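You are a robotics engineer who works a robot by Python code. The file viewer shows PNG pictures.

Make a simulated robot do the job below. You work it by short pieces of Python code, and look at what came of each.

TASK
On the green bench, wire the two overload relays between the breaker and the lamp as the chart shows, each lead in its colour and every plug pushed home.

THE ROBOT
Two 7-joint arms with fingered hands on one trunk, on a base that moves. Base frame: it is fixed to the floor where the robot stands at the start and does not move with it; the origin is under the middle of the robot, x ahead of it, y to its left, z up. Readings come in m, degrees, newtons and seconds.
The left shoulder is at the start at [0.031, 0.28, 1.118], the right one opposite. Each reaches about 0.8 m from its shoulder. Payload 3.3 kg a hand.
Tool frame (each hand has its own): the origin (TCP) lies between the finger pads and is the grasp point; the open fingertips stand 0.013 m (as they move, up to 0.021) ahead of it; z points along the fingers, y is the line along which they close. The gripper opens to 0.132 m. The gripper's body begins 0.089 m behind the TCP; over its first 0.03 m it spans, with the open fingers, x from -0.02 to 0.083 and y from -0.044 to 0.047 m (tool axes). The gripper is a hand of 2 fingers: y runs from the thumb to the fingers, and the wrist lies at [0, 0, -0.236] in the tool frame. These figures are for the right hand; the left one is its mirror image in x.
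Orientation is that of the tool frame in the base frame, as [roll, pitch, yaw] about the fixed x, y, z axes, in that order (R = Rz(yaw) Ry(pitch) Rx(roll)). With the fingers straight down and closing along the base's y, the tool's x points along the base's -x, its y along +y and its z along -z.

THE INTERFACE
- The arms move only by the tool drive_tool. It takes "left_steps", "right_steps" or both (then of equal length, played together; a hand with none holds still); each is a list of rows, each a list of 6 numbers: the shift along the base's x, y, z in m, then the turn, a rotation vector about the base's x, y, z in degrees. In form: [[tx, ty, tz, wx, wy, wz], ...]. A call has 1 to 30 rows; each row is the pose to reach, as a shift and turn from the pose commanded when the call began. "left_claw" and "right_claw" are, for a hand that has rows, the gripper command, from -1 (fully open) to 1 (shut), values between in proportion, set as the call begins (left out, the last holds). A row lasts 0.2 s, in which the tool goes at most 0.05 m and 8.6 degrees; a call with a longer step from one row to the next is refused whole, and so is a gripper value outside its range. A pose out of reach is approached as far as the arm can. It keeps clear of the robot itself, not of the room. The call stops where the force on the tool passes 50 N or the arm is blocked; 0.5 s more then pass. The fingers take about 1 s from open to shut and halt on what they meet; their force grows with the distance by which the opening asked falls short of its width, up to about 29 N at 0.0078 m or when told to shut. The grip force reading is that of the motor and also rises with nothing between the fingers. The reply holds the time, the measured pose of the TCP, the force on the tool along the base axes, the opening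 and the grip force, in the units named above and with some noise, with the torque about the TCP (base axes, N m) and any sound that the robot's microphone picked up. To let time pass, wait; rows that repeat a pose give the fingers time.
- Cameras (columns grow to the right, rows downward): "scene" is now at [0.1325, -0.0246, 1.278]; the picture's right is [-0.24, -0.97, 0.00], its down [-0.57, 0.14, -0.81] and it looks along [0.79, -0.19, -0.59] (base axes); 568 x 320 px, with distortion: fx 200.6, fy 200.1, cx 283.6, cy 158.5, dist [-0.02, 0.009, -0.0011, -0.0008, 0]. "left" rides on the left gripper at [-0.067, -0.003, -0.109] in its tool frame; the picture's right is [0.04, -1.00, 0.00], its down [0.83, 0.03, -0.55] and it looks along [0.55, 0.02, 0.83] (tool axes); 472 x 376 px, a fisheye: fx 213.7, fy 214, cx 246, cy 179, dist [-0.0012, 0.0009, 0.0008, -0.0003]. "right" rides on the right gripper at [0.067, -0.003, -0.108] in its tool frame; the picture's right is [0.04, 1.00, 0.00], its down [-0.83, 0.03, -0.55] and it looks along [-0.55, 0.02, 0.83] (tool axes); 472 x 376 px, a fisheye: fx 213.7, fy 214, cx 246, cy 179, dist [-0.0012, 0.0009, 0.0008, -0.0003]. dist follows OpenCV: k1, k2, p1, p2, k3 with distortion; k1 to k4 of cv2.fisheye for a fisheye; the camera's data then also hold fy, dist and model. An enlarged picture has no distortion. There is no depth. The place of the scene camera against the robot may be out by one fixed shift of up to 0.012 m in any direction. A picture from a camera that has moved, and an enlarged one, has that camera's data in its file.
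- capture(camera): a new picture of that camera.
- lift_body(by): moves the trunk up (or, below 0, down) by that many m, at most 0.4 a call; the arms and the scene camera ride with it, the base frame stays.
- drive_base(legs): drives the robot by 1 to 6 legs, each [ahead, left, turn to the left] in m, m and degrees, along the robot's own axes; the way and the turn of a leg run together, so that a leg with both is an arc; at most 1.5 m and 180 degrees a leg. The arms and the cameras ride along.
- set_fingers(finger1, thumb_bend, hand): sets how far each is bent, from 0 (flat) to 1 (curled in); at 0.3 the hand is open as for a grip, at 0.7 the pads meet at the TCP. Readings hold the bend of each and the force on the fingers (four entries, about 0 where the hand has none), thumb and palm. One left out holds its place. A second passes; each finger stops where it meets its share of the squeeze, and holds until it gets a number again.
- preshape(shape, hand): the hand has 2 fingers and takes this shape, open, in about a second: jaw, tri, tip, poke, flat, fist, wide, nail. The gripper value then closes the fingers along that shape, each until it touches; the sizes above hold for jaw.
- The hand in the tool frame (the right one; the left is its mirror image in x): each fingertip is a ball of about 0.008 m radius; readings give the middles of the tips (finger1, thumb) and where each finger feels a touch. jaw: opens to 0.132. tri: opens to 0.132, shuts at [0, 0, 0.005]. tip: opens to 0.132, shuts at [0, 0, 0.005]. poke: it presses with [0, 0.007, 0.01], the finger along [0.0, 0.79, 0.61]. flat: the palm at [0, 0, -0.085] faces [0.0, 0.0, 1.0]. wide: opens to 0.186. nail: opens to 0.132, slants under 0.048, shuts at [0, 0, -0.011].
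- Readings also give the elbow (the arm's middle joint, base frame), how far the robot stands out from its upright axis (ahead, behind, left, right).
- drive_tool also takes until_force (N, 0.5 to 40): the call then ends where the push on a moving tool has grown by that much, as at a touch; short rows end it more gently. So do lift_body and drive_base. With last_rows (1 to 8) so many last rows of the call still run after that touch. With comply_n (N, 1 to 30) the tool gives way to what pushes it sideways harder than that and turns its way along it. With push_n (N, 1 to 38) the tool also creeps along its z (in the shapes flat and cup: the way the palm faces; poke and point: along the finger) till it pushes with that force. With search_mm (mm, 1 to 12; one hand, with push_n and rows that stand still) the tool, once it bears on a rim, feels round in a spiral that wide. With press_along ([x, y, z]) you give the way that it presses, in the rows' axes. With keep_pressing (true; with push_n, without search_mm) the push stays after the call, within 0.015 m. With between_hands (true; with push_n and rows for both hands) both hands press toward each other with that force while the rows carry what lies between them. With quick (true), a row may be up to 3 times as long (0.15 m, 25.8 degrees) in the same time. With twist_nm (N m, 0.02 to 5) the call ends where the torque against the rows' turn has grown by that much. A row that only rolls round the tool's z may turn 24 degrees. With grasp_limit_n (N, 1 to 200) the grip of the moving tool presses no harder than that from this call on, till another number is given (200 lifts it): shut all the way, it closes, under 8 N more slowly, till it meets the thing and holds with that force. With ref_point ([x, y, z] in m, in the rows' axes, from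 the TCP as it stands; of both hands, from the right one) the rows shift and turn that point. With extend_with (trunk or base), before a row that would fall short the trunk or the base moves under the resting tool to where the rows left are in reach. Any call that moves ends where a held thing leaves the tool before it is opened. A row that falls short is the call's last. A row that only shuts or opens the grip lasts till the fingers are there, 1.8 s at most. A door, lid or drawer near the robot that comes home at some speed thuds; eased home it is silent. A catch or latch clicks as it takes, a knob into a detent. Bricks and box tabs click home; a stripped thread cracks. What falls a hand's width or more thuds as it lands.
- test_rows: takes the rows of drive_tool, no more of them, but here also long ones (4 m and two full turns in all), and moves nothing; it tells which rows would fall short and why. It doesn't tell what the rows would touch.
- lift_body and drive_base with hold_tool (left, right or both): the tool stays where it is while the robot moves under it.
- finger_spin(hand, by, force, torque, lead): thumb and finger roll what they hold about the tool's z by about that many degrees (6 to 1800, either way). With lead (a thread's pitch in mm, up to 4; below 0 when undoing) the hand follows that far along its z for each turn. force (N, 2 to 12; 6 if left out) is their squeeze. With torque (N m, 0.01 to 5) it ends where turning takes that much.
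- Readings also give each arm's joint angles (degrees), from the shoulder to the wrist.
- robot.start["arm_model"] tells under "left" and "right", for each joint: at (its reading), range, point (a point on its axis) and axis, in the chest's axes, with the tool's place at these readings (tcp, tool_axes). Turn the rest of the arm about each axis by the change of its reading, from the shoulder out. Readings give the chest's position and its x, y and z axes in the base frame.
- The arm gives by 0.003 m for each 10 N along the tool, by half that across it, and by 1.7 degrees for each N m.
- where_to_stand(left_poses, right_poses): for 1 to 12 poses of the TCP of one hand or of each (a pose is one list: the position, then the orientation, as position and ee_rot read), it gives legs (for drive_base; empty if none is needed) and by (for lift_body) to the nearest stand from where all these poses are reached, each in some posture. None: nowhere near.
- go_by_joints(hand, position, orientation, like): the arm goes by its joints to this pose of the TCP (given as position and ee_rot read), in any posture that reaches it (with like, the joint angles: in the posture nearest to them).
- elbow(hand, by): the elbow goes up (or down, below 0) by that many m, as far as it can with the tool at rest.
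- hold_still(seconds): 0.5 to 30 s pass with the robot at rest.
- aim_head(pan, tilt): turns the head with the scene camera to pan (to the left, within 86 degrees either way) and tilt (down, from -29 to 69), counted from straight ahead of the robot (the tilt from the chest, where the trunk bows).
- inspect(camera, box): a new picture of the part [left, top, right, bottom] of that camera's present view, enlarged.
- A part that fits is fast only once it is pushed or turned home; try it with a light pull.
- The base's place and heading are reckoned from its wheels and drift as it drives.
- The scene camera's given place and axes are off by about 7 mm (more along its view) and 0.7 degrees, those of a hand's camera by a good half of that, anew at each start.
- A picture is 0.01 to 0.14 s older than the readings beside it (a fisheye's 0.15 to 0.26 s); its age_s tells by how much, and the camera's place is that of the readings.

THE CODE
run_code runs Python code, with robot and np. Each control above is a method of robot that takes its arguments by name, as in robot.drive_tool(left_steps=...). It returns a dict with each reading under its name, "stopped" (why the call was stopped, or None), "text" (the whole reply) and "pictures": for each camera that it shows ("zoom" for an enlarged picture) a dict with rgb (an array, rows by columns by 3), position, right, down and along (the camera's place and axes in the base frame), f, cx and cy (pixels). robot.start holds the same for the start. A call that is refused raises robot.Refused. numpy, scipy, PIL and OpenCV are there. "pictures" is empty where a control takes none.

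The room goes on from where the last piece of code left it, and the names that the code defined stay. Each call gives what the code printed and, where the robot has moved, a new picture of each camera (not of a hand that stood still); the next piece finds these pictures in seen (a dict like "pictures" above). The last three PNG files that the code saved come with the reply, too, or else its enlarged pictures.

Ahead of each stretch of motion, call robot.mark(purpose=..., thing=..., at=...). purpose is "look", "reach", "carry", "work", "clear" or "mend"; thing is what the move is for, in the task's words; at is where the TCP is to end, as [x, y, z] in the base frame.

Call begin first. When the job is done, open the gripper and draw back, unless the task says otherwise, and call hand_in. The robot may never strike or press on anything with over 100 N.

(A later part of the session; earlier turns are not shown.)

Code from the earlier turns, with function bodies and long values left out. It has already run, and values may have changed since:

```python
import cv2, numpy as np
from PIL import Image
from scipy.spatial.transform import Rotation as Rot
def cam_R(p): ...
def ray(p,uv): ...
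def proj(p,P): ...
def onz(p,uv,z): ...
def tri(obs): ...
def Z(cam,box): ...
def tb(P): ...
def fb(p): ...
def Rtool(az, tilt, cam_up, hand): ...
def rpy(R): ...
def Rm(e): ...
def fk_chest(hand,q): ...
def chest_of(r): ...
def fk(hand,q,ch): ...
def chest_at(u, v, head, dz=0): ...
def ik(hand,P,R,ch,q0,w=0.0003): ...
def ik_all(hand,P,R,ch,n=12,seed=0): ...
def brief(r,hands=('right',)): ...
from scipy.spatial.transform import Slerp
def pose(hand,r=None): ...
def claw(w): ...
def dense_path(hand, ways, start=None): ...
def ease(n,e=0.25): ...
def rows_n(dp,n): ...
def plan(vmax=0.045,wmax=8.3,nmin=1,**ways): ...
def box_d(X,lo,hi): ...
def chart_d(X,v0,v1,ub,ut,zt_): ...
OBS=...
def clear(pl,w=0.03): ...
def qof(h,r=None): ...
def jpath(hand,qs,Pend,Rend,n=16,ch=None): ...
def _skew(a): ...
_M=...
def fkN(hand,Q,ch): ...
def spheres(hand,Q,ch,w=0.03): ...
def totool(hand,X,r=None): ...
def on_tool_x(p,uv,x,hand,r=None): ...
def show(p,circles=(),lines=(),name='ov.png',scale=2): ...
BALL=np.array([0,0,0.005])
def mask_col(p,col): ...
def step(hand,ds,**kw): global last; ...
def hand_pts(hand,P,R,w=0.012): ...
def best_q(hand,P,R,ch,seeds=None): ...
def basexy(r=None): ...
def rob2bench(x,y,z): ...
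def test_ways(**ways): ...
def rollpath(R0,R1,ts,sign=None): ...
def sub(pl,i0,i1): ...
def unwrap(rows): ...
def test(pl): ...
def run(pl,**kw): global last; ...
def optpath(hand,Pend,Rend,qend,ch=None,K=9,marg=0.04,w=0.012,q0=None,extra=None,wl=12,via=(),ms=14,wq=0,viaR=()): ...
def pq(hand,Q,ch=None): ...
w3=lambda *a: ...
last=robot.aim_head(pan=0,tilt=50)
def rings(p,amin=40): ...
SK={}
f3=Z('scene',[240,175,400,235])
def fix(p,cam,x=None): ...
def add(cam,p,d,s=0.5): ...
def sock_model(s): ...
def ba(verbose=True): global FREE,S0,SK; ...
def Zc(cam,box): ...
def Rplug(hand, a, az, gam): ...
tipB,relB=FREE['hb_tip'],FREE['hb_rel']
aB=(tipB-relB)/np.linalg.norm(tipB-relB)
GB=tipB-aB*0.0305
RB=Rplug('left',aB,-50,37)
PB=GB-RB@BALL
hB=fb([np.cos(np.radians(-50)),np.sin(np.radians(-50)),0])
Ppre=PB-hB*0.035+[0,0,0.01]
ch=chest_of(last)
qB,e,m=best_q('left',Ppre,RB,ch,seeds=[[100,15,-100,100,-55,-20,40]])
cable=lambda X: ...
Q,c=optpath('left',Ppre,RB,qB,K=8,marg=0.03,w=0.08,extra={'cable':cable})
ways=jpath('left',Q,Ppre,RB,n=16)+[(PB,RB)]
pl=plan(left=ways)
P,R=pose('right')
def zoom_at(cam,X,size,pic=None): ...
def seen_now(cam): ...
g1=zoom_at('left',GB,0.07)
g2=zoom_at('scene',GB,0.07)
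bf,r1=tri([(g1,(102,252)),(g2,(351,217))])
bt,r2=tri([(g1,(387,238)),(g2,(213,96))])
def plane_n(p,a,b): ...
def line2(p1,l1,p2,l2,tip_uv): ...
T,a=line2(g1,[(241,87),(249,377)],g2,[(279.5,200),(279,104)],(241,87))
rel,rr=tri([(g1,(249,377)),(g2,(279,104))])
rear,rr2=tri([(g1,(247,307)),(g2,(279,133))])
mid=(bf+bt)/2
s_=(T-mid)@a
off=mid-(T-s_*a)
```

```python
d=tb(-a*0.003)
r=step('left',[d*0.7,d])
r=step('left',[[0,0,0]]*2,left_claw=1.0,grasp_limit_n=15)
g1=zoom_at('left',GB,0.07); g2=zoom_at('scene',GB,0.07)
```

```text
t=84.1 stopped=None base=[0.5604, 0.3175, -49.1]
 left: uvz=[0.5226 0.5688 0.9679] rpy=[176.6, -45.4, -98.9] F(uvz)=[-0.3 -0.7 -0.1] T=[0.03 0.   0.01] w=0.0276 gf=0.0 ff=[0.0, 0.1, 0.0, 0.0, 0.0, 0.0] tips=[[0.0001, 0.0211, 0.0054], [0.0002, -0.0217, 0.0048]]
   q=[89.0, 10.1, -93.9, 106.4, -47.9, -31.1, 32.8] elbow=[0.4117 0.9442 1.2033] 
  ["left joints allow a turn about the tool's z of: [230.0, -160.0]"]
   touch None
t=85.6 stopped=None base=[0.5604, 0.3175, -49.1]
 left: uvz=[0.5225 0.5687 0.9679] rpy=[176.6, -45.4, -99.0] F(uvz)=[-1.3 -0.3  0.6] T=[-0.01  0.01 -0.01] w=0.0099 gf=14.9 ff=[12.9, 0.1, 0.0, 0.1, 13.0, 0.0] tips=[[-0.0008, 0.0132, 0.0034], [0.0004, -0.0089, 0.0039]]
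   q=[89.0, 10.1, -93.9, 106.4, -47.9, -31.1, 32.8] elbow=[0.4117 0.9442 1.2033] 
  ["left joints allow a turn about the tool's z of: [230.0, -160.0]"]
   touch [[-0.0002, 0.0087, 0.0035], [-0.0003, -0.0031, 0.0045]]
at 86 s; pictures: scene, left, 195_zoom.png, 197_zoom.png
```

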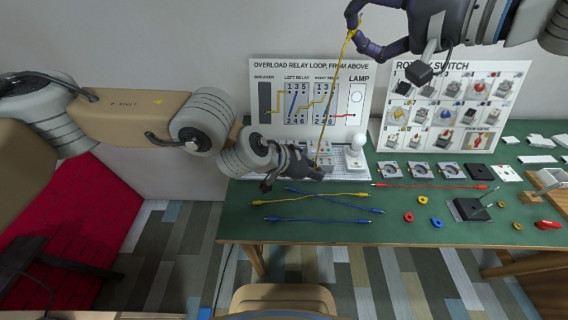

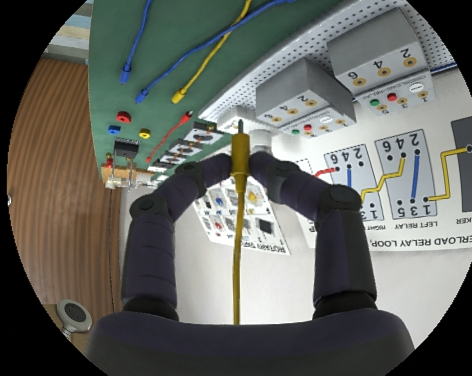

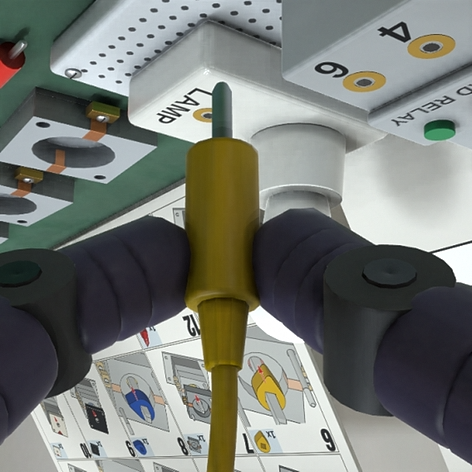

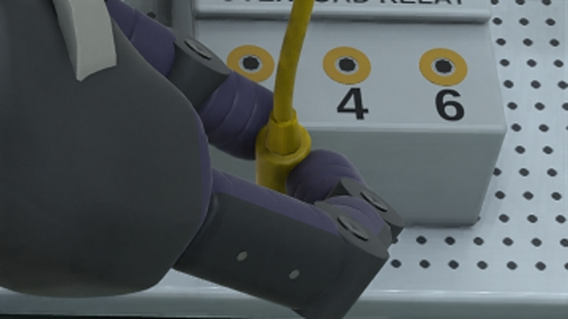

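```python
T,a=line2(g1,[(222,84),(223,364)],g2,[(272,185),(284,120)],(222,84))
HELD={'left':dict(tip=totool('left',T),a=a@pose('left')[1]),'right':dict(tip=np.array([-0.0315,-0.0005,-0.007]),a=np.array([-1.,0,0]))}
print(HELD['left'])
def pose_for(hand,tipX,az,a=np.array([0,0,-1.])):
    # tool pose that puts the held pin's tip at tipX, pin along a, fingers toward az
    at=HELD[hand]['a']; zt_=np.array([0,0,1.]); e2=zt_-(zt_@at)*at; e2/=np.linalg.norm(e2)
    h=fb([np.cos(np.radians(az)),np.sin(np.radians(az)),0]); h=h-(h@a)*a; h/=np.linalg.norm(h)
    R=np.array([a,h,np.cross(a,h)]).T@np.array([at,e2,np.cross(at,e2)])
    return np.array(tipX)-R@HELD[hand]['tip'],R
def pair_check(pl,wl=0.01,wr=0.01):
    out=[]
    for i in range(len(pl['left']['P'])):
        Xl,rl=hand_pts('left',pl['left']['P'][i],pl['left']['R'][i],wl);Xr,rr=hand_pts('right',pl['right']['P'][i],pl['right']['R'][i],wr)
        d=(np.linalg.norm(Xl[:,None]-Xr[None],axis=2)-rl[:,None]-rr[None]).min()
        e={h:pl[h]['P'][i]+pl[h]['R'][i]@(HELD[h]['tip']-0.049*HELD[h]['a']) for h in pl}; t={h:-pl[h]['R'][i]@HELD[h]['a'] for h in pl}
        r0=0.03; need=np.linalg.norm(e['left']+r0*t['left']-e['right']-r0*t['right'])+2*r0*0.85
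        out.append((round(d,3),round(np.linalg.norm(e['left']-e['right']),3),round(need,3)))
    print('hand gap, relief distance, cord needed:',[tuple(map(float,o)) for o in out[::2]])
PL,RL=pose_for('left',SK['L1']+[0,0,0.018],-50); PR,RR=pose_for('right',fb([0.565,0.55,0.905]),35)
ch=chest_of(last); qR,e,m=best_q('right',PR,RR,ch,seeds=[[20,20,-40,100,10,0,110]]); print(qR.round(0),e,m)
Q,c=optpath('right',PR,RR,qR,K=8,marg=0.02,via=[(4,fb([0.56,0.535,1.08]),w3(40,40,10))]); pq('right',Q)
wR=jpath('right',Q,PR,RR,n=16)
P,R=pose('left'); sl=Slerp([0,1],Rot.from_matrix([R,RL]))
wL=[(fb([0.575,0.62,0.975]),sl(0.35).as_matrix()),(fb([0.65,0.66,0.96]),sl(0.8).as_matrix()),(PL,RL)]
pl=plan(left=wL,right=wR,vmax=0.035); pair_check(pl); clear(pl,0.01); test(pl)
```

```text
{'tip': array([-0.0235,  0.0019,  0.0201]), 'a': array([-0.7176, -0.0223,  0.6961])}
[ -2.  19. -28. 109.  -3.  -6. 105.] 9.251991855090032e-06 35.35504198996975
[ 92.  56. -66. 125. -40.  -8.  93.] [0.572 0.544 1.211] z [ 0.55  0.78 -0.29] cam [-0.83  0.5  -0.25] elb [0.33 0.13 1.23]
[ 80.  59. -65. 125. -31.  -7.  96.] [0.568 0.541 1.169] z [ 0.51  0.82 -0.26] cam [-0.84  0.53  0.01] elb [0.32 0.12 1.19]
[ 68.  61. -65. 125. -22.  -6. 100.] [0.564 0.538 1.127] z [ 0.5   0.84 -0.22] cam [-0.8   0.54  0.26] elb [0.3  0.12 1.16]
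[ 56.  61. -65. 123. -13.  -5. 104.] [0.562 0.537 1.086] z [ 0.51  0.84 -0.17] cam [-0.69  0.52  0.5 ] elb [0.29 0.12 1.13]
[ 45.  58. -64. 121.  -3.  -5. 108.] [0.564 0.54  1.048] z [ 0.55  0.83 -0.11] cam [-0.55  0.46  0.7 ] elb [0.28 0.12 1.1 ]
[ 34.  52. -64. 117.   7.  -6. 111.] [0.567 0.546 1.01 ] z [ 0.62  0.78 -0.05] cam [-0.37  0.35  0.86] elb [0.26 0.14 1.06]
[ 24.  45. -63. 113.  17.  -7. 115.] [0.57  0.55  0.973] z [ 0.72  0.7  -0.01] cam [-0.18  0.19  0.96] elb [0.25 0.17 1.01]
[ 16.  35. -62. 108.  27.  -8. 119.] [0.571 0.554 0.937] z [ 0.82  0.57 -0.  ] cam [0. 0. 1.] elb [0.22 0.21 0.98]
hand gap, relief distance, cord needed: [(0.16, 0.252, 0.257), (0.148, 0.215, 0.227), (0.122, 0.178, 0.201), (0.102, 0.153, 0.187), (0.084, 0.142, 0.185), (0.077, 0.14, 0.188), (0.082, 0.146, 0.195), (0.09, 0.156, 0.206), (0.096, 0.163, 0.214)]
left clear {'relays': (0.026, 17, 1)}
right clear {'bench': (0.057, 17, 12), 'relays': (0.039, 17, 0)}
18 rows: ['every row is in reach', 'left fingertips at the last pose, as now bent (base frame): [[0.934, -0.106, 0.927], [0.957, -0.11, 0.926]]']
at 86 s; pictures: scene
```

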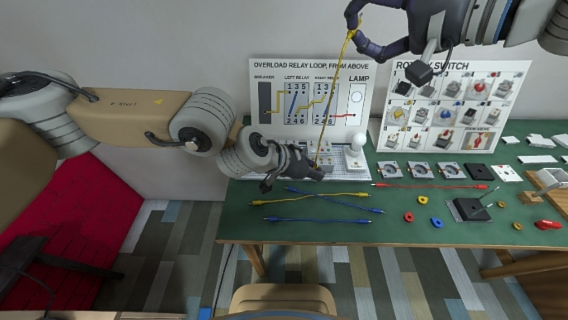

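```python
m=mask_col(g2,'yellow')
for y in range(130,190,6): 
    xs=np.where(m[y,240:330])[0]+240; print(y,xs.min() if len(xs) else None,xs.max() if len(xs) else None,end=' | ')
T,a=line2(g1,[(222,84),(223,364)],g2,[(283,182),(283.5,125)],(222,84))
def plug_lines(T,a):
    e1_=np.cross(a,[0.3,0.5,0.1]);e1_/=np.linalg.norm(e1_);e2_=np.cross(a,e1_);t=np.linspace(0,2*np.pi,25)[:,None];c=np.cos(t)*e1_+np.sin(t)*e2_
    return [T-a*s+c*r_ for s,r_ in ((0.002,0.002),(0.0145,0.0055),(0.0385,0.0055),(0.049,0.0027))]+[np.array([T,T-0.049*a])]
show(g1,lines=plug_lines(T,a),name='o1.png');show(g2,lines=plug_lines(T,a),name='o2.png')
HELD['left']=dict(tip=totool('left',T),a=a@pose('left')[1]); print(HELD['left'])
```

```text
130 261 305 | 136 259 308 | 142 257 309 | 148 256 309 | 154 258 307 | 160 260 301 | 166 260 289 | 172 260 277 | 178 260 275 | 184 262 277 | {'tip': array([-0.0213,  0.0022,  0.0271]), 'a': array([-0.6128, -0.0142,  0.7901])}
at 86 s; pictures: o1.png, o2.png
```

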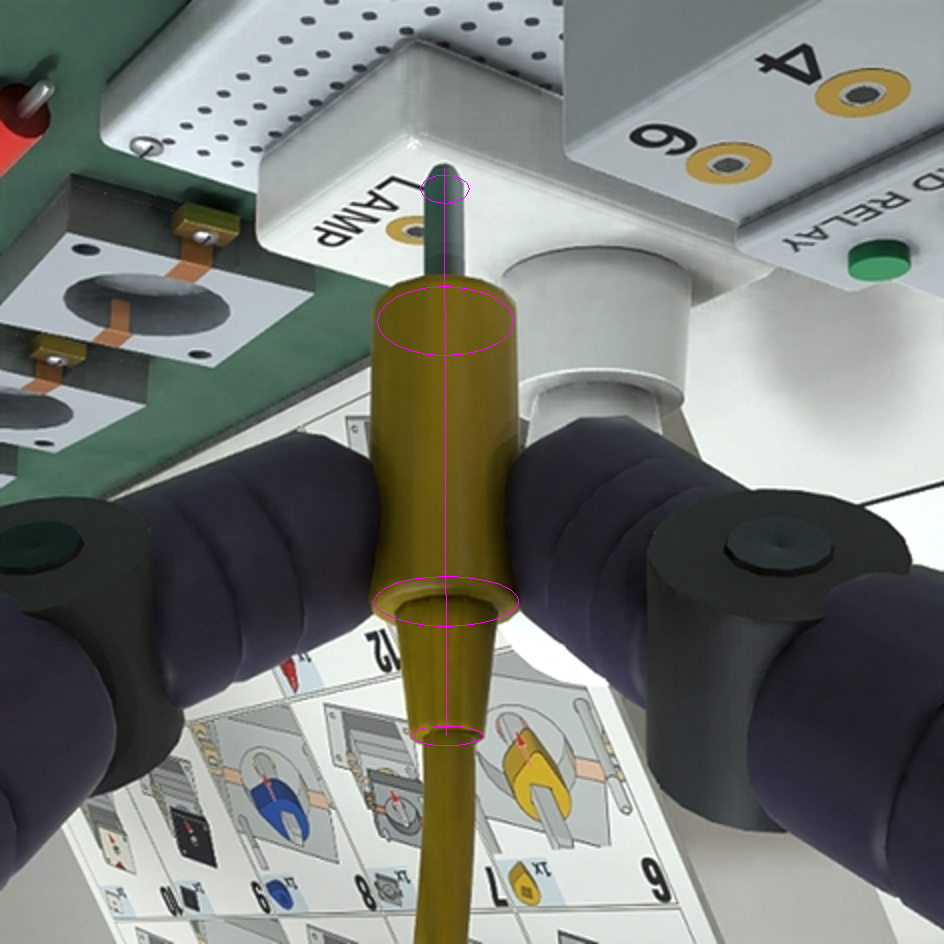

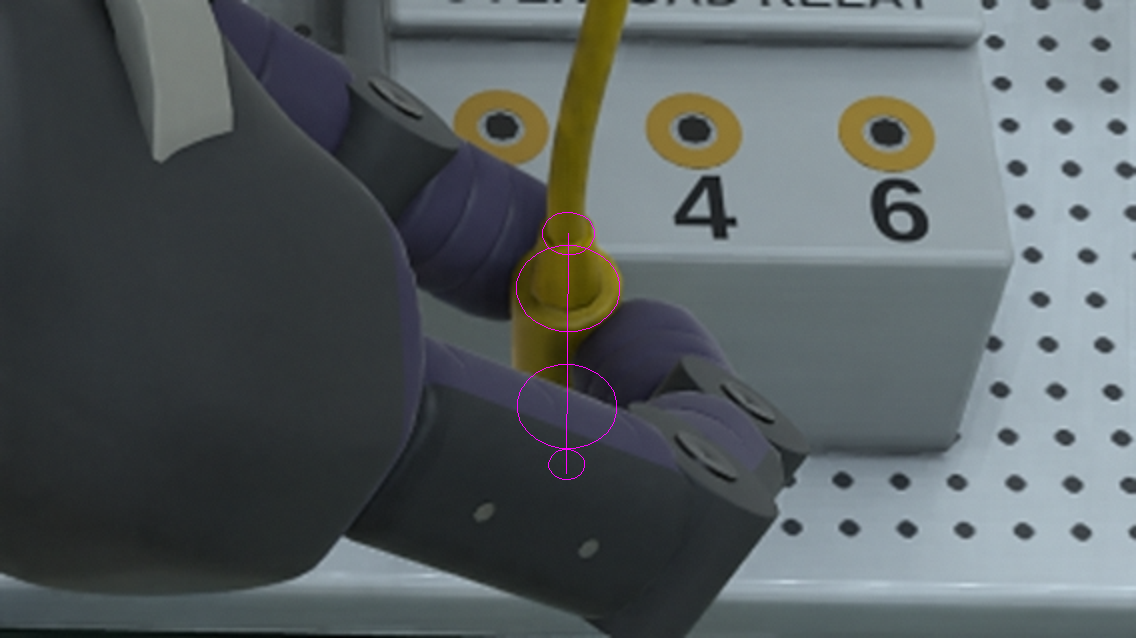

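```python
def plug_lines(T,a):
    e1_=np.cross(a,[0.3,0.5,0.1]);e1_/=np.linalg.norm(e1_);e2_=np.cross(a,e1_);t=np.linspace(0,2*np.pi,25)[:,None];c=np.cos(t)*e1_+np.sin(t)*e2_
    return [T-a*s+c*r_ for s,r_ in ((0.002,0.002),(0.014,0.006),(0.0385,0.006),(0.049,0.0028))]+[np.array([T,T-0.049*a])]
PL,RL=pose_for('left',SK['L1']+[0,0,0.012],-50)
P,R=pose('left'); sl=Slerp([0,1],Rot.from_matrix([R,RL]))
wL=[(fb([0.575,0.62,0.975]),sl(0.35).as_matrix()),(fb([0.655,0.665,0.955]),sl(0.8).as_matrix()),(PL,RL)]
pl=plan(left=wL,right=wR,vmax=0.035); pair_check(pl); clear(pl,0.01)
if test(pl):
    robot.mark(purpose='carry',thing='yellow lead to socket 1 of the left relay',at=list(PL))
    r=run(pl)
    X=SK['L1']+[0,0,0.025]
    g1=zoom_at('left',X,0.09); g2=zoom_at('right',X,0.09); g3=zoom_at('scene',X,0.09)
```

```text
hand gap, relief distance, cord needed: [(0.159, 0.256, 0.262), (0.145, 0.218, 0.231), (0.118, 0.182, 0.205), (0.1, 0.156, 0.19), (0.083, 0.145, 0.188), (0.077, 0.144, 0.192), (0.083, 0.149, 0.199), (0.091, 0.157, 0.208), (0.096, 0.163, 0.214)]
left clear {'relays': (0.023, 17, 1)}
right clear {'bench': (0.057, 17, 12), 'relays': (0.039, 17, 0)}
18 rows: ['every row is in reach', 'left fingertips at the last pose, as now bent (base frame): [[0.934, -0.104, 0.924], [0.957, -0.108, 0.923]]']
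t=89.7 stopped=None base=[0.5604, 0.3175, -49.1]
 left: uvz=[0.6779 0.6719 0.9271] rpy=[179.3, -37.8, -99.3] F(uvz)=[-0.3  0.5 -0.3] T=[0.02 0.01 0.01] w=0.0099 gf=14.6 ff=[12.8, 0.0, 0.0, 0.0, 12.9, 0.1] tips=[[-0.0008, 0.0132, 0.0034], [0.0004, -0.0089, 0.0039]]
   q=[89.7, 11.5, -99.0, 66.0, -43.0, -0.3, 5.0] elbow=[0.4115 0.956  1.2013]
 right: uvz=[0.5696 0.5551 0.9367] rpy=[78.8, -89.8, 84.9] F(uvz)=[-0.4 -0.5 -0.3] T=[-0.    0.01 -0.01] w=0.0053 gf=18.1 ff=[15.9, 0.1, 0.0, 0.1, 15.9, 0.0] tips=[[-0.0001, 0.0086, -0.0106], [0.0001, -0.012, -0.0116]]
   q=[22.4, 37.8, -73.1, 109.0, 35.5, -10.1, 121.1] elbow=[0.2422 0.2    0.9845] 
  ["left joints allow a turn about the tool's z of: [210.0, -250.0]", "right joints allow a turn about the tool's z of: [60.0, -310.0]"]
   touch left [[-0.0004, 0.009, 0.0041], [-0.0011, -0.0033, 0.0031]]
   touch right [[-0.0003, 0.0036, -0.0062], [-0.0003, -0.0059, -0.0087]]
at 90 s; pictures: scene, right, left, 204_zoom.png, 206_zoom.png, 208_zoom.png
```

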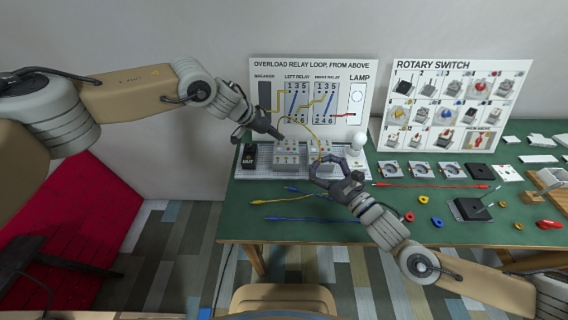

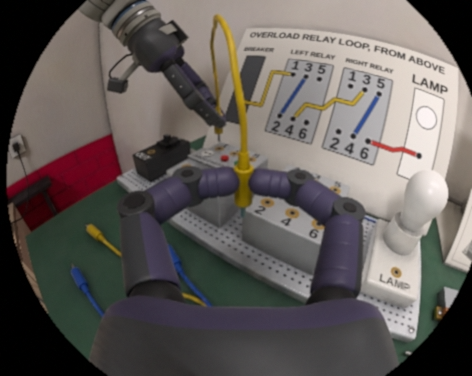

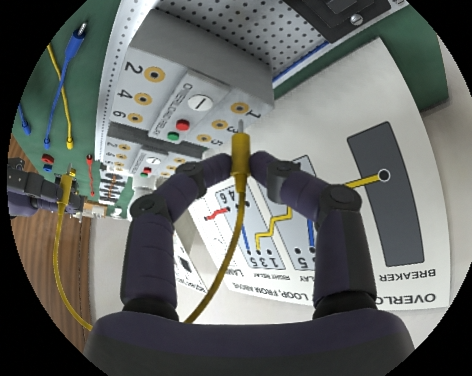

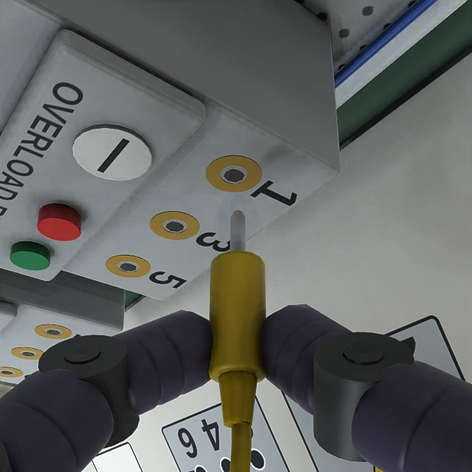

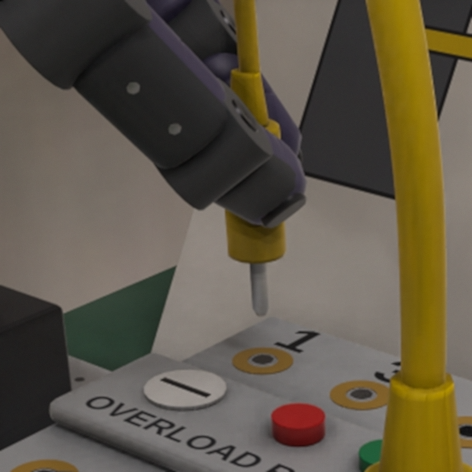

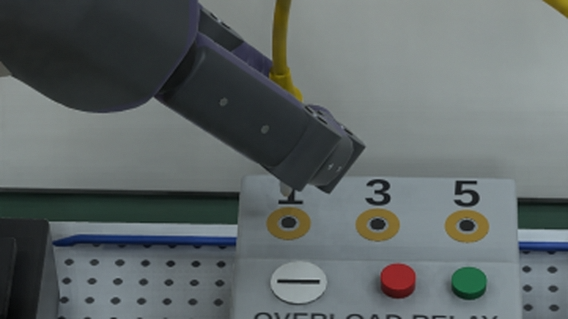

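```python
def nearest_ring(p,uv):
    rs=np.array(rings(p)); i=np.argmin(np.linalg.norm(rs[:,:2]-uv,axis=1)); return rs[i,:2]
s1,s2,s3=nearest_ring(g1,(234,175)),nearest_ring(g2,(262,360)),nearest_ring(g3,(289,224)); print(s1,s2,s3)
Sx,rs_=tri([(g1,s1),(g2,s2),(g3,s3)]); Tx,rt_=tri([(g1,(237.5,210)),(g2,(262,314.5)),(g3,(286,193))]); print(tb(Sx),rs_,tb(Tx),rt_,'tip-socket',tb(Tx-Sx))
Sx,rs_=tri([(g1,s1),(g2,s2)]); Tx,rt_=tri([(g1,(237.5,210)),(g2,(262,314.5))]); print(tb(Sx),rs_,tb(Tx),rt_,'tip-socket',tb(Tx-Sx))
T,a=line2(g1,[(237.5,210),(240,423)],g2,[(262,314.5),(246,74)],(237.5,210)); print(tb(a),totool('left',T),a@pose('left')[1])
show(g1,lines=plug_lines(T,a),name='o1.png',scale=1);show(g2,lines=plug_lines(T,a),name='o2.png',scale=1)
Image.fromarray(Z('right',[205,145,285,225])['rgb']).save('o3.png')
```

```text
[233.5233 173.2965] [262.1465 360.4066] [288.11   222.9698]
[0.6757 0.6702 0.8814] [0.0006 0.0009 0.0013] [0.6768 0.6707 0.8916] [0.0007 0.0008 0.0011] tip-socket [0.0011 0.0005 0.0102]
[0.6759 0.6694 0.8814] [0.0001 0.0001] [0.6767 0.6698 0.8914] [0.0003 0.0003] tip-socket [0.0008 0.0004 0.01  ]
[ 0.0183 -0.0294 -0.9994] [-0.0214  0.002   0.0291] [-0.5856 -0.004   0.8106]
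at 90 s; pictures: o1.png, o2.png, o3.png
```

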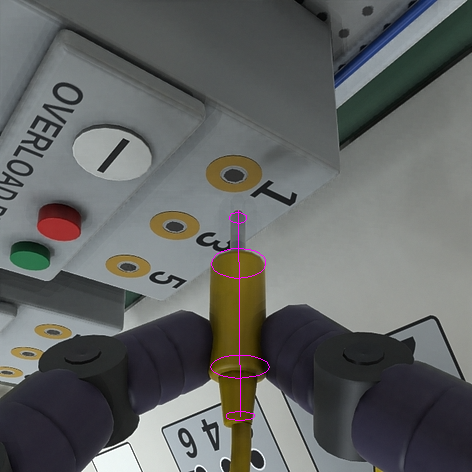

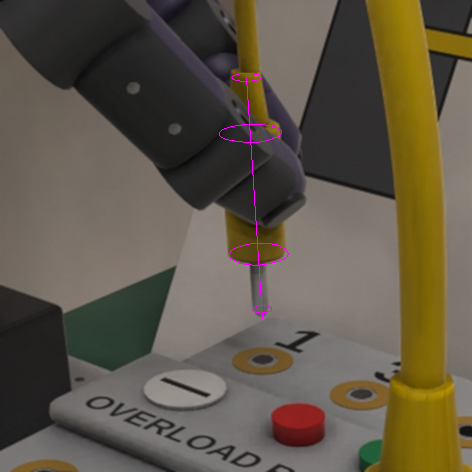

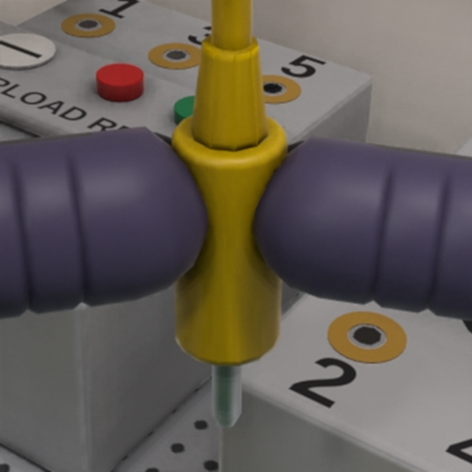

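```python
robot.mark(purpose='work',thing='yellow plug into socket 1 of the left relay',at=list(PL-[0,0,0.026]))
z0=tb(pose('left')[0])[2]
r=step('left',[[-0.0008,-0.0004,-0.004],[-0.0008,-0.0004,-0.008]]+[[-0.0008,-0.0004,-0.008-0.003*i] for i in range(1,8)],until_force=7,left_claw=1.0,grasp_limit_n=24)
print('went down',z0-tb(pose('left')[0])[2])
X=SK['L1']+[0,0,0.015]; g1=zoom_at('left',X,0.07); g2=zoom_at('right',X,0.07)
```

```text
t=91.9 stopped=stopped in row 8 (left hand): the force on the tool changed by as much as was asked; the commanded pose now lies on the row's line, as far along as the tool got base=[0.5604, 0.3175, -49.1]
 left: uvz=[0.6768 0.6732 0.9076] rpy=[179.3, -37.8, -99.3] F(uvz)=[ 0.1 -1.2 -0.2] T=[-0.03 -0.02 -0.02] w=0.0092 gf=23.3 ff=[21.8, 0.0, 0.1, 0.0, 20.5, 0.0] tips=[[-0.0002, 0.0136, 0.0043], [0.0004, -0.0089, 0.0039]]
   q=[87.3, 11.4, -99.6, 65.0, -40.9, -1.0, 3.5] elbow=[0.4067 0.9539 1.191 ] 
  ["left joints allow a turn about the tool's z of: [210.0, -250.0]", "stopped in row 8 (left hand): the force on the tool changed by as much as was asked; the commanded pose now lies on the row's line, as far along as the tool got"]
   touch [[0.0004, 0.0086, 0.0039], [-0.0012, -0.0025, 0.0035]]
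went down 0.019500000000000073
at 92 s; pictures: scene, left, 213_zoom.png, 215_zoom.png
```

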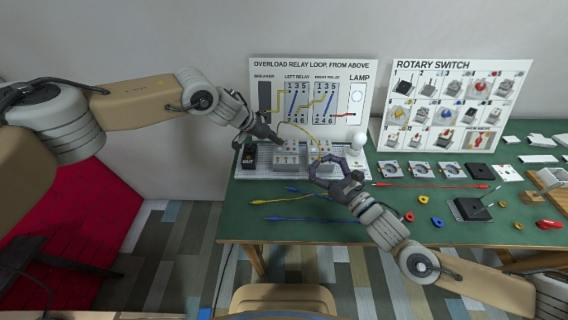

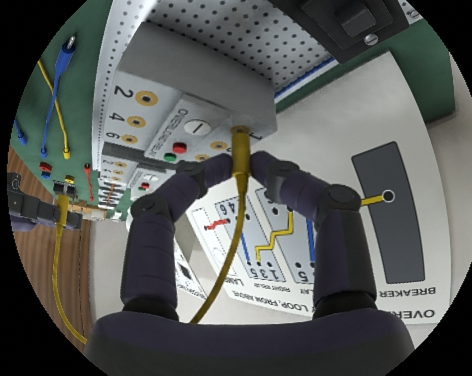

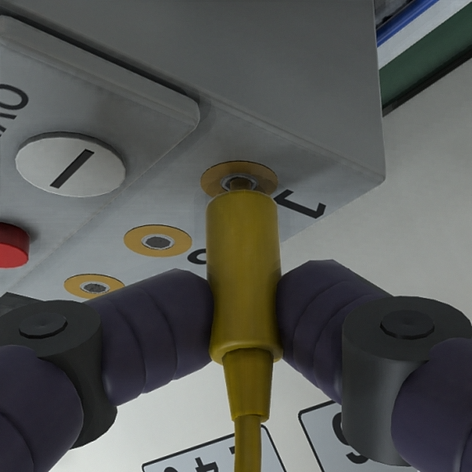

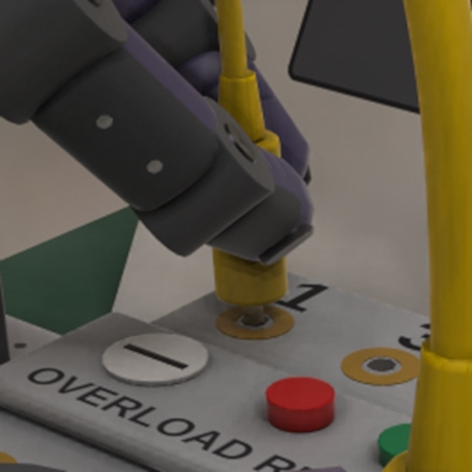

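```python
r=step('left',[[0,0,-0.0015*i] for i in range(1,9)],until_force=20)
print('went down',z0-tb(pose('left')[0])[2])
g1=zoom_at('left',X,0.07); g2=zoom_at('right',X,0.07)
```

```text
t=94.0 stopped=None base=[0.5604, 0.3175, -49.1]
 left: uvz=[0.6776 0.672  0.9017] rpy=[179.2, -38.0, -99.3] F(uvz)=[ 1.2 -0.9 10. ] T=[-0.05 -0.03  0.  ] w=0.0097 gf=24.2 ff=[22.8, 0.0, 0.0, 0.0, 22.9, 0.0] tips=[[-0.0002, 0.0136, 0.0043], [-0.0002, -0.007, 0.0045]]
   q=[86.5, 11.0, -99.8, 64.3, -40.2, -1.2, 3.0] elbow=[0.4094 0.9528 1.1824] 
  ["left joints allow a turn about the tool's z of: [210.0, -250.0]", 'heard: snap']
   touch [[0.0001, 0.0073, 0.0042], [-0.0005, -0.0031, 0.0031]]
went down 0.02540000000000009
at 94 s; pictures: scene, left, 219_zoom.png, 221_zoom.png
```

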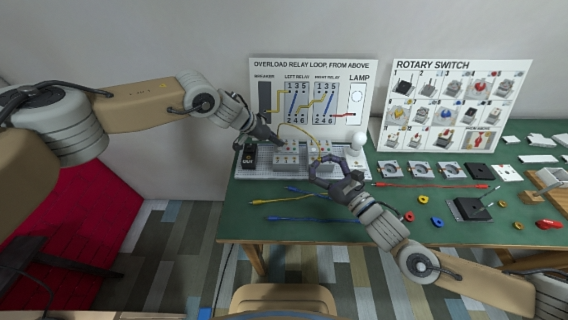

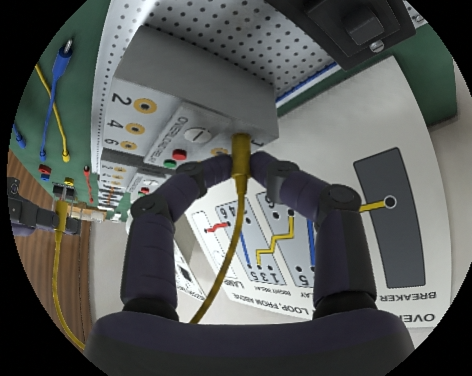

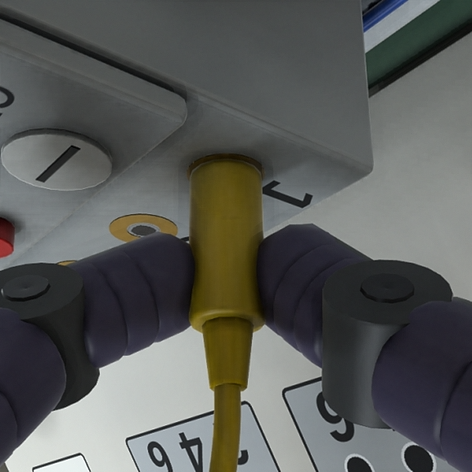

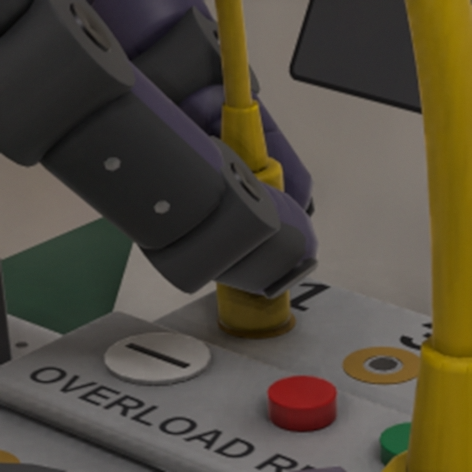

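```python
r=step('left',[[0,0,0.003],[0,0,0.006],[0,0,0.0078],[0,0,0.0078]])
g2=zoom_at('right',X,0.07)
```

```text
t=95.3 stopped=None base=[0.5604, 0.3175, -49.1]
 left: uvz=[0.6759 0.6719 0.9036] rpy=[179.3, -37.5, -99.3] F(uvz)=[ 1.6 -0.9 -3.3] T=[ 0.06 -0.04 -0.04] w=0.009 gf=23.8 ff=[19.1, 0.0, 0.0, 0.0, 19.3, 0.0] tips=[[-0.0002, 0.0136, 0.0043], [0.0004, -0.0085, 0.0043]]
   q=[86.9, 11.0, -99.6, 64.5, -41.1, -1.2, 3.4] elbow=[0.4091 0.9507 1.1854] 
  ["left joints allow a turn about the tool's z of: [210.0, -250.0]"]
   touch [[0.0003, 0.0078, 0.0041], [0.0, -0.0026, 0.0034]]
at 95 s; pictures: scene, right, 225_zoom.png
```

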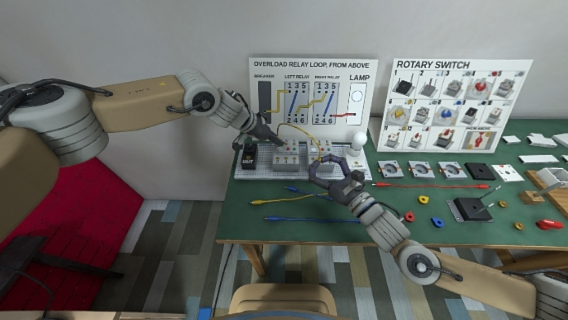

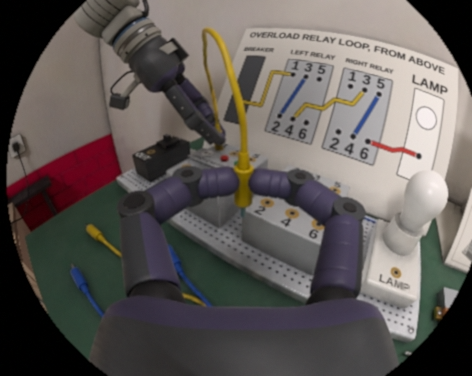

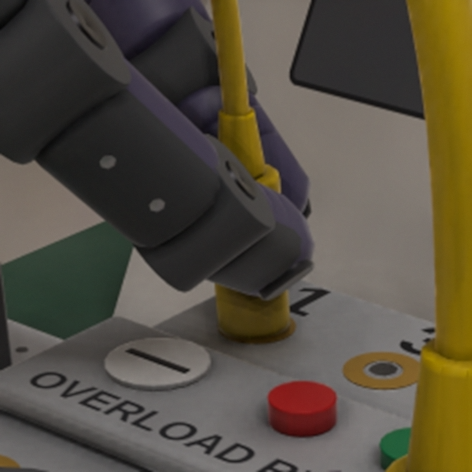

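```python
w1=Zc('scene',[320,165,490,315])
ch=chest_of(last); Pf,Rf,pts=fkN('right',qof('right'),ch); print(tb(pts[0]),tb(Pf[0]))
def axes_at(hand,q,ch):
    m=_M[hand];R=ch[1].copy();out=[]
    for i in range(7):
        K=m['K'][i];a=np.array([K[2,1],K[0,2],K[1,0]]);out.append(R@a);R=R@Rot.from_rotvec(a*np.radians(q[i]-m['at'][i])).as_matrix()
    return np.array(out)
ax=axes_at('right',qof('right'),ch); print(tb(ax))
def circ(c,n,r_):
    e1_=np.cross(n,[0.3,0.5,0.1]);e1_/=np.linalg.norm(e1_);e2_=np.cross(n,e1_);t=np.linspace(0,2*np.pi,40)[:,None];return c+r_*(np.cos(t)*e1_+np.sin(t)*e2_)
P,R=pose('right'); ls=[circ(pts[0][k]+s*ax[k]*0.045,ax[k],0.042) for k in (4,5) for s in (1,-1)]+[circ(P-R[:,2]*0.165,R[:,2],0.036)]
show(w1,lines=ls,name='o1.png')
```

```text
[[0.1367 0.4193 1.2132]
 [0.1389 0.3532 1.2132]
 [0.1657 0.3006 1.1488]
 [0.2411 0.1997 0.986 ]
 [0.3191 0.3744 0.9277]
 [0.3725 0.4196 0.9386]
 [0.4175 0.4512 0.9388]] [0.5663 0.555  0.9393]
[[ 0.0334 -0.9994 -0.0008]
 [-0.9319 -0.0309 -0.3615]
 [ 0.3059 -0.6025 -0.7372]
 [ 0.835  -0.2023  0.5118]
 [ 0.4394 -0.3152 -0.8412]
 [ 0.4886 -0.702   0.5182]
 [ 0.8197  0.5727  0.0031]]
at 95 s; pictures: o1.png
```

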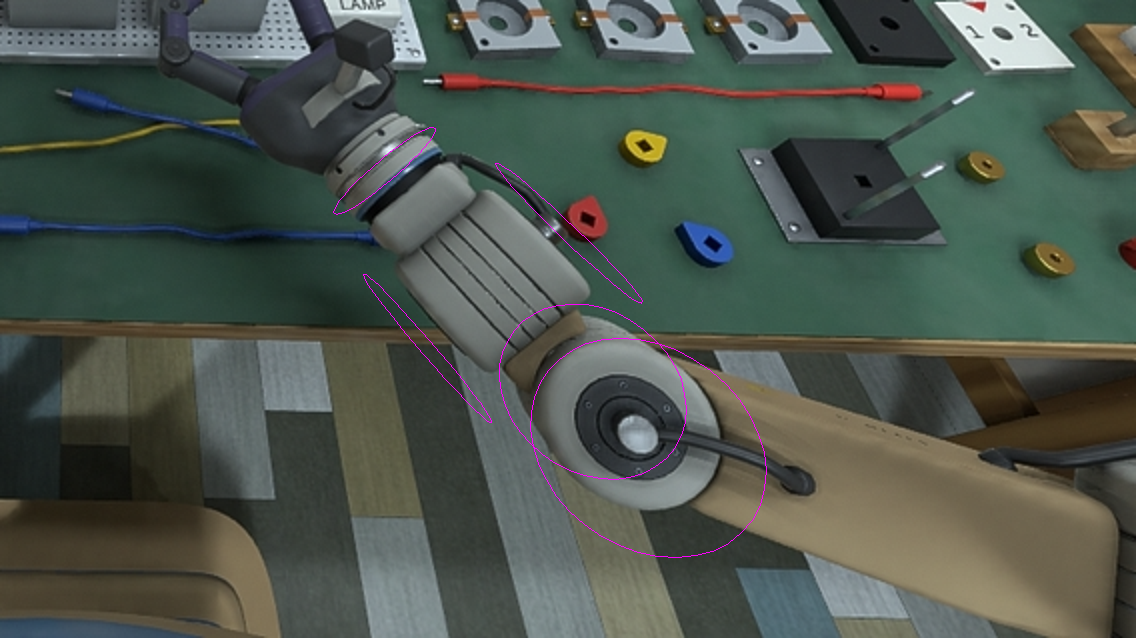

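```python
def hand_pts(hand,P,R,w=0.012):
    s=1 if hand=='right' else -1
    y=w/2+0.008
    L_=[([0,sg*y,0.0],0.011) for sg in(1,-1)]+[([0,sg*(y+0.015),-0.017],0.012) for sg in(1,-1)]+[([0,sg*(y+0.03),-0.045],0.013) for sg in(1,-1)]+[([0,sg*0.026,-0.1],0.022) for sg in(1,-1)]
    L_+=[([s*0.067,0,-0.108],0.02),([-s*0.03,0,-0.095],0.014),([0,0,-0.125],0.034),([0,0,-0.17],0.037),([0,0,-0.236],0.047)]
    return np.array([P+R@np.array(c) for c,_ in L_]),np.array([r_ for _,r_ in L_])
def spheres(hand,Q,ch,w=0.03):
    P,R,pts=fkN(hand,Q,ch); c,rad=hand_pts(hand,np.zeros(3),np.eye(3),w)
    X=P[:,None,:]+np.einsum('nij,kj->nki',R,c)
    arm=np.stack([pts[:,3],(pts[:,3]+pts[:,4])/2,pts[:,4]],1)
    return P,R,np.concatenate([X,arm],1),np.r_[rad,0.06,0.045,0.048]
f3c=fix(f3,'scene')
LEADS={'yl':onz(f3c,[(28,153),(77,147)],0.826),'yr':onz(f3c,[(466,124),(420,121)],0.826),'b2l':onz(f3c,[(155,93),(198,105)],0.826),'b2r':onz(f3c,[(517,184),(469,176)],0.826),'b1l':onz(f3c,[(81,205),(133,206)],0.826),'b1r':onz(f3c,[(470,218),(420,216)],0.826)}
def azof(v): v=tb(v); return np.degrees(np.arctan2(v[1],v[0]))
for k,v in LEADS.items(): print(k,tb(v).round(4).tolist(),round(azof(v[0]-v[1])))
for k in ('b2l','b1l'):
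    v=LEADS[k]; G=v[1]+(v[0]-v[1])*0.2; G[2]=0.817
    for dy in (0,-12):
        R_=Rtool(azof(v[0]-v[1])-180+dy,0,True,'left'); ss=ik_all('left',G,R_,ch,n=14); ss.sort(key=lambda q:q[0])
        print(k,dy,[q.round(0).tolist() for q in ss[::3]])
for az in (15,25,35):
    P_,R_=pose_for('right',SK['OUT']-[0,0,0.016],az); q,e,m=best_q('right',P_,R_,ch,seeds=[[30,-10,-70,50,34,0,118]]); print('OUT',az,q.round(0),round(e,4),round(m))
```

```text
yl [[0.482, 0.7501, 0.826], [0.4892, 0.71, 0.826]] 100
yr [[0.5252, 0.3797, 0.826], [0.5264, 0.4185, 0.826]] -92
b2l [[0.5442, 0.647, 0.826], [0.5338, 0.609, 0.826]] 75
b2r [[0.4722, 0.3513, 0.826], [0.4774, 0.3884, 0.826]] -98
b1l [[0.4393, 0.7011, 0.826], [0.4402, 0.6599, 0.826]] 91
b1r [[0.4421, 0.3958, 0.826], [0.442, 0.4346, 0.826]] -90
b2l 0 []
b2l -12 []
b1l 0 [[78.0, -7.0, -94.0, 76.0, -84.0, -11.0, 172.0], [98.0, -13.0, -124.0, 85.0, -55.0, 9.0, -172.0], [109.0, -22.0, -142.0, 89.0, -31.0, 17.0, -158.0]]
b1l -12 [[84.0, -7.0, -103.0, 79.0, -77.0, -5.0, 164.0], [108.0, -20.0, -140.0, 89.0, -34.0, 17.0, -172.0], [110.0, -23.0, -144.0, 89.0, -29.0, 18.0, -169.0]]
OUT 15 [  49.  -23. -131.   34.   48.  -54.  172.] 0.0067 0
OUT 25 [ 28. -20. -70.  40.  44.   2. 119.] 0.0002 3
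OUT 35 [ 30. -11. -69.  51.  32.   3. 119.] 0.0001 12
at 95 s; pictures: none, as the robot has not moved
```

```python
def pad(p,hand,before,total):
    P0,R0=pose(hand); n=len(p['P']); after=total-before-n
    Ps=np.r_[np.tile(P0,(before,1)),p['P'],np.tile(p['P'][-1],(after,1))]; Rs=np.r_[np.tile(R0,(before,1,1)),p['R'],np.tile(p['R'][-1],(after,1,1))]
    rows=np.r_[np.zeros((before,6)),p['rows'],np.tile(p['rows'][-1],(after,1))]
    return dict(P=Ps,R=Rs,rows=rows)
def merge(left,right,dl=0,dr=0):
    a=plan(left=left[0],**left[1])['left'];b=plan(right=right[0],**right[1])['right'];n=max(len(a['P'])+dl,len(b['P'])+dr)
    return {'left':pad(a,'left',dl,n),'right':pad(b,'right',dr,n)}
# right plug in its hand
h1=Zc('right',[205,145,285,225]); P,R=pose('right'); h2=zoom_at('scene',P-[0,0,0.01],0.08); h3=zoom_at('left',P-[0,0,0.01],0.08)
```

```text
at 95 s; pictures: 228_zoom.png, 230_zoom.png, 232_zoom.png
```

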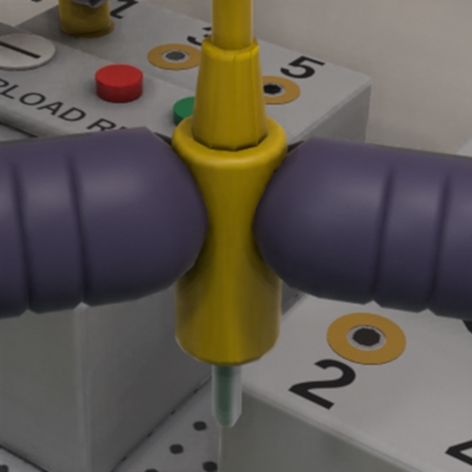

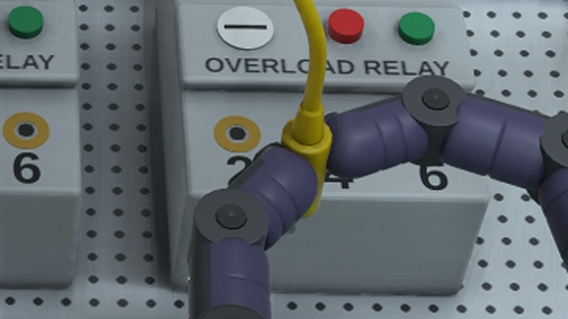

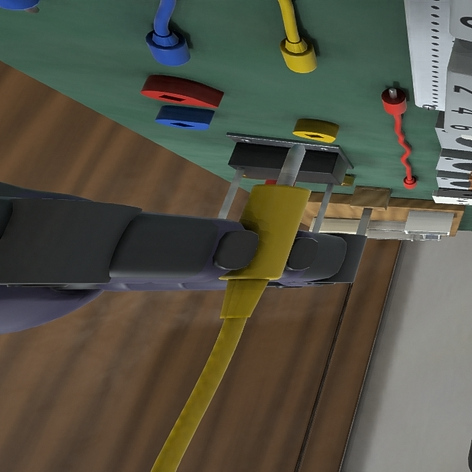

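```python
T,a=line2(h1,[(227,428),(230,45)],h3,[(300,144),(234,318)],(227,428)); print(tb(a),totool('right',T),a@pose('right')[1])
T2,r_=tri([(h1,(227,427)),(h3,(300,145))]); E2,r2=tri([(h1,(230,45)),(h3,(234,318)),(h2,(310,112))]); print(totool('right',T2),r_,totool('right',E2),r2,np.linalg.norm(T2-E2))
show(h1,lines=plug_lines(T,a),name='o1.png',scale=1);show(h2,lines=plug_lines(T,a),name='o2.png',scale=1);show(h3,lines=plug_lines(T,a),name='o3.png',scale=1)
```

```text
[ 0.0002 -0.0367 -0.9993] [-0.0288  0.001  -0.0083] [-0.9993  0.0303 -0.0208]
[-0.0299  0.0007 -0.0075] [0.0004 0.0004] [ 0.0193 -0.0017 -0.0065] [0.0013 0.0007 0.0019] 0.04925975104245148
at 95 s; pictures: o1.png, o2.png, o3.png
```

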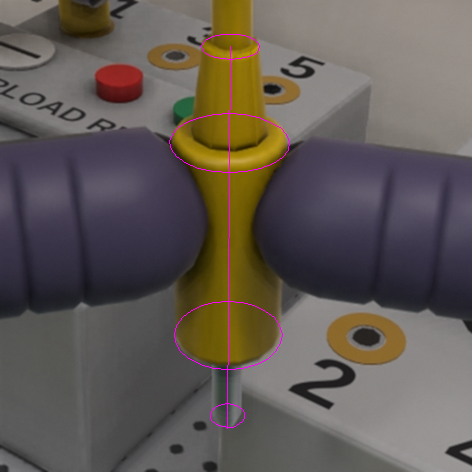

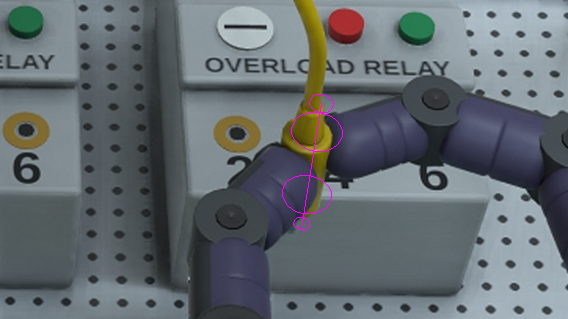

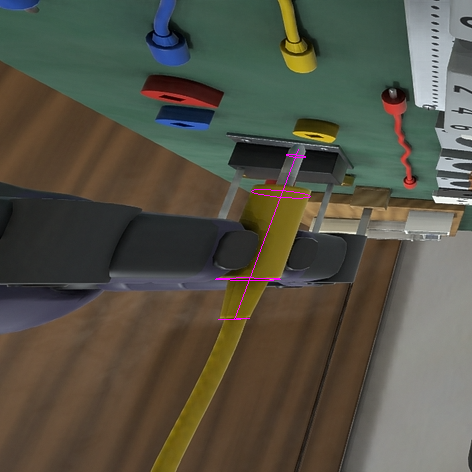

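```python
HELD['right']=dict(tip=np.array([-0.0295,0.0,-0.0072]),a=np.array([-0.9995,0.025,-0.02]))
del OBS['relays']
OBS['Lrelay']=lambda X:box_d(X,[0.593,0.603,0.82],[0.697,0.685,0.8805])
OBS['Rrelay']=lambda X:box_d(X,[0.5955,0.493,0.82],[0.70,0.575,0.8805])
OBS['Lmid']=lambda X:box_d(X,[0.629,0.605,0.87],[0.662,0.685,0.889])
OBS['Rmid']=lambda X:box_d(X,[0.631,0.495,0.87],[0.664,0.575,0.889])
OBS['breaker']=lambda X:np.minimum(box_d(X,[0.597,0.743,0.82],[0.69,0.786,0.87]),box_d(X,[0.642,0.75,0.86],[0.68,0.78,0.886]))
OBS['lamp']=lambda X:np.minimum(box_d(X,[0.60,0.388,0.82],[0.70,0.447,0.856]),box_d(X,[0.65,0.398,0.85],[0.69,0.438,0.91]))
OBS['board']=lambda X:box_d(X,[0.577,0.372,0.8],[0.735,0.81,0.832])
PR,RR=pose_for('right',SK['OUT']+[0,0,0.014],30)
P,R=pose('left'); Pv=fb([0.60,0.875,0.985]); Rv=Rtool(-62,40,False,'left')
robot.mark(purpose='clear',thing='yellow plug in socket 1',at=list(Pv))
r=step('left',[[0,0,-0.001],[0,0,-0.001]],left_claw=claw(0.024))
P,R=pose('left')
wL=[(P-R[:,2]*0.035+[0,0,0.005],R),(fb([0.625,0.78,0.99]),Rtool(-56,39,False,'left')),(Pv,Rv)]
P,R=pose('right'); sl=Slerp([0,1],Rot.from_matrix([R,RR]))
wR=[(fb([0.58,0.65,0.94]),sl(0.4).as_matrix()),(fb([0.61,0.745,0.93]),sl(0.85).as_matrix()),(PR,RR)]
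pl=merge((wL,dict(vmax=0.04)),(wR,dict(vmax=0.032)),0,4); pair_check(pl,0.024); clear(pl,0.008)
if test(pl):
    robot.mark(purpose='carry',thing='yellow plug to OUT of the breaker',at=list(PR))
    r=run(pl)
    X=SK['OUT']+[0,0,0.028]; g1=zoom_at('right',X,0.08); g2=zoom_at('left',X,0.08); g3=zoom_at('scene',X,0.09)
```

```text
t=96.2 stopped=None base=[0.5604, 0.3175, -49.1]
 left: uvz=[0.6757 0.6725 0.9039] rpy=[179.2, -37.7, -99.4] F(uvz)=[-0.2  0.8  0.2] T=[-0.02  0.    0.03] w=0.026 gf=0.0 ff=[0.0, 0.1, 0.0, 0.1, 0.0, 0.0] tips=[[0.0002, 0.0207, 0.0051], [0.0004, -0.0195, 0.0049]]
   q=[86.9, 11.1, -99.6, 64.6, -41.1, -1.2, 3.4] elbow=[0.411  0.9523 1.1863] 
  ["left joints allow a turn about the tool's z of: [210.0, -250.0]"]
   touch None
hand gap, relief distance, cord needed: [(0.093, 0.163, 0.213), (0.142, 0.193, 0.244), (0.19, 0.235, 0.286), (0.19, 0.236, 0.287), (0.145, 0.191, 0.243), (0.096, 0.142, 0.193), (0.087, 0.13, 0.182)]
left clear {'Lrelay': (0.033, 0, 1), 'Lmid': (0.025, 0, 0), 'breaker': (0.055, 0, 3)}
right clear {'bench': (0.042, 12, 12), 'Lrelay': (0.026, 12, 4), 'Rrelay': (0.049, 3, 0), 'Lmid': (0.025, 12, 4), 'breaker': (0.018, 12, 0), 'board': (0.045, 12, 9)}
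13 rows: ['every row is in reach', 'left fingertips at the last pose, as now bent (base frame): [[1.037, 0.088, 0.98], [1.075, 0.072, 0.98]]']
t=101.3 stopped=None base=[0.5604, 0.3175, -49.1]
 left: uvz=[0.598  0.8759 0.9844] rpy=[179.9, -40.2, -112.9] F(uvz)=[-0.6  0.1  0.1] T=[ 0.   -0.01 -0.06] w=0.0249 gf=0.1 ff=[0.0, 0.0, 0.0, 0.1, 0.1, 0.0] tips=[[0.0006, 0.0203, 0.005], [0.0, -0.0209, 0.0054]]
   q=[97.7, 52.2, -98.4, 93.0, -48.1, 17.5, -15.7] elbow=[0.3114 1.1333 1.2333]
 right: uvz=[0.6281 0.7675 0.9121] rpy=[-52.6, -88.4, -148.4] F(uvz)=[-0.4  0.3 -0.2] T=[0.   0.   0.04] w=0.005 gf=18.0 ff=[15.4, 0.1, 0.0, 0.0, 15.1, 0.0] tips=[[-0.0001, 0.0086, -0.0106], [0.0001, -0.012, -0.0116]]
   q=[52.3, -11.6, -122.5, 49.9, 54.8, -36.6, 160.7] elbow=[0.3442 0.4449 1.0288] 
  ["left joints allow a turn about the tool's z of: [170.0, -200.0]", "right joints allow a turn about the tool's z of: [20.0, -40.0]"]
   touch left None
   touch right [[-0.0007, 0.0038, -0.0081], [-0.0003, -0.0066, -0.0087]]
at 101 s; pictures: scene, right, left, 237_zoom.png, 239_zoom.png, 241_zoom.png
```

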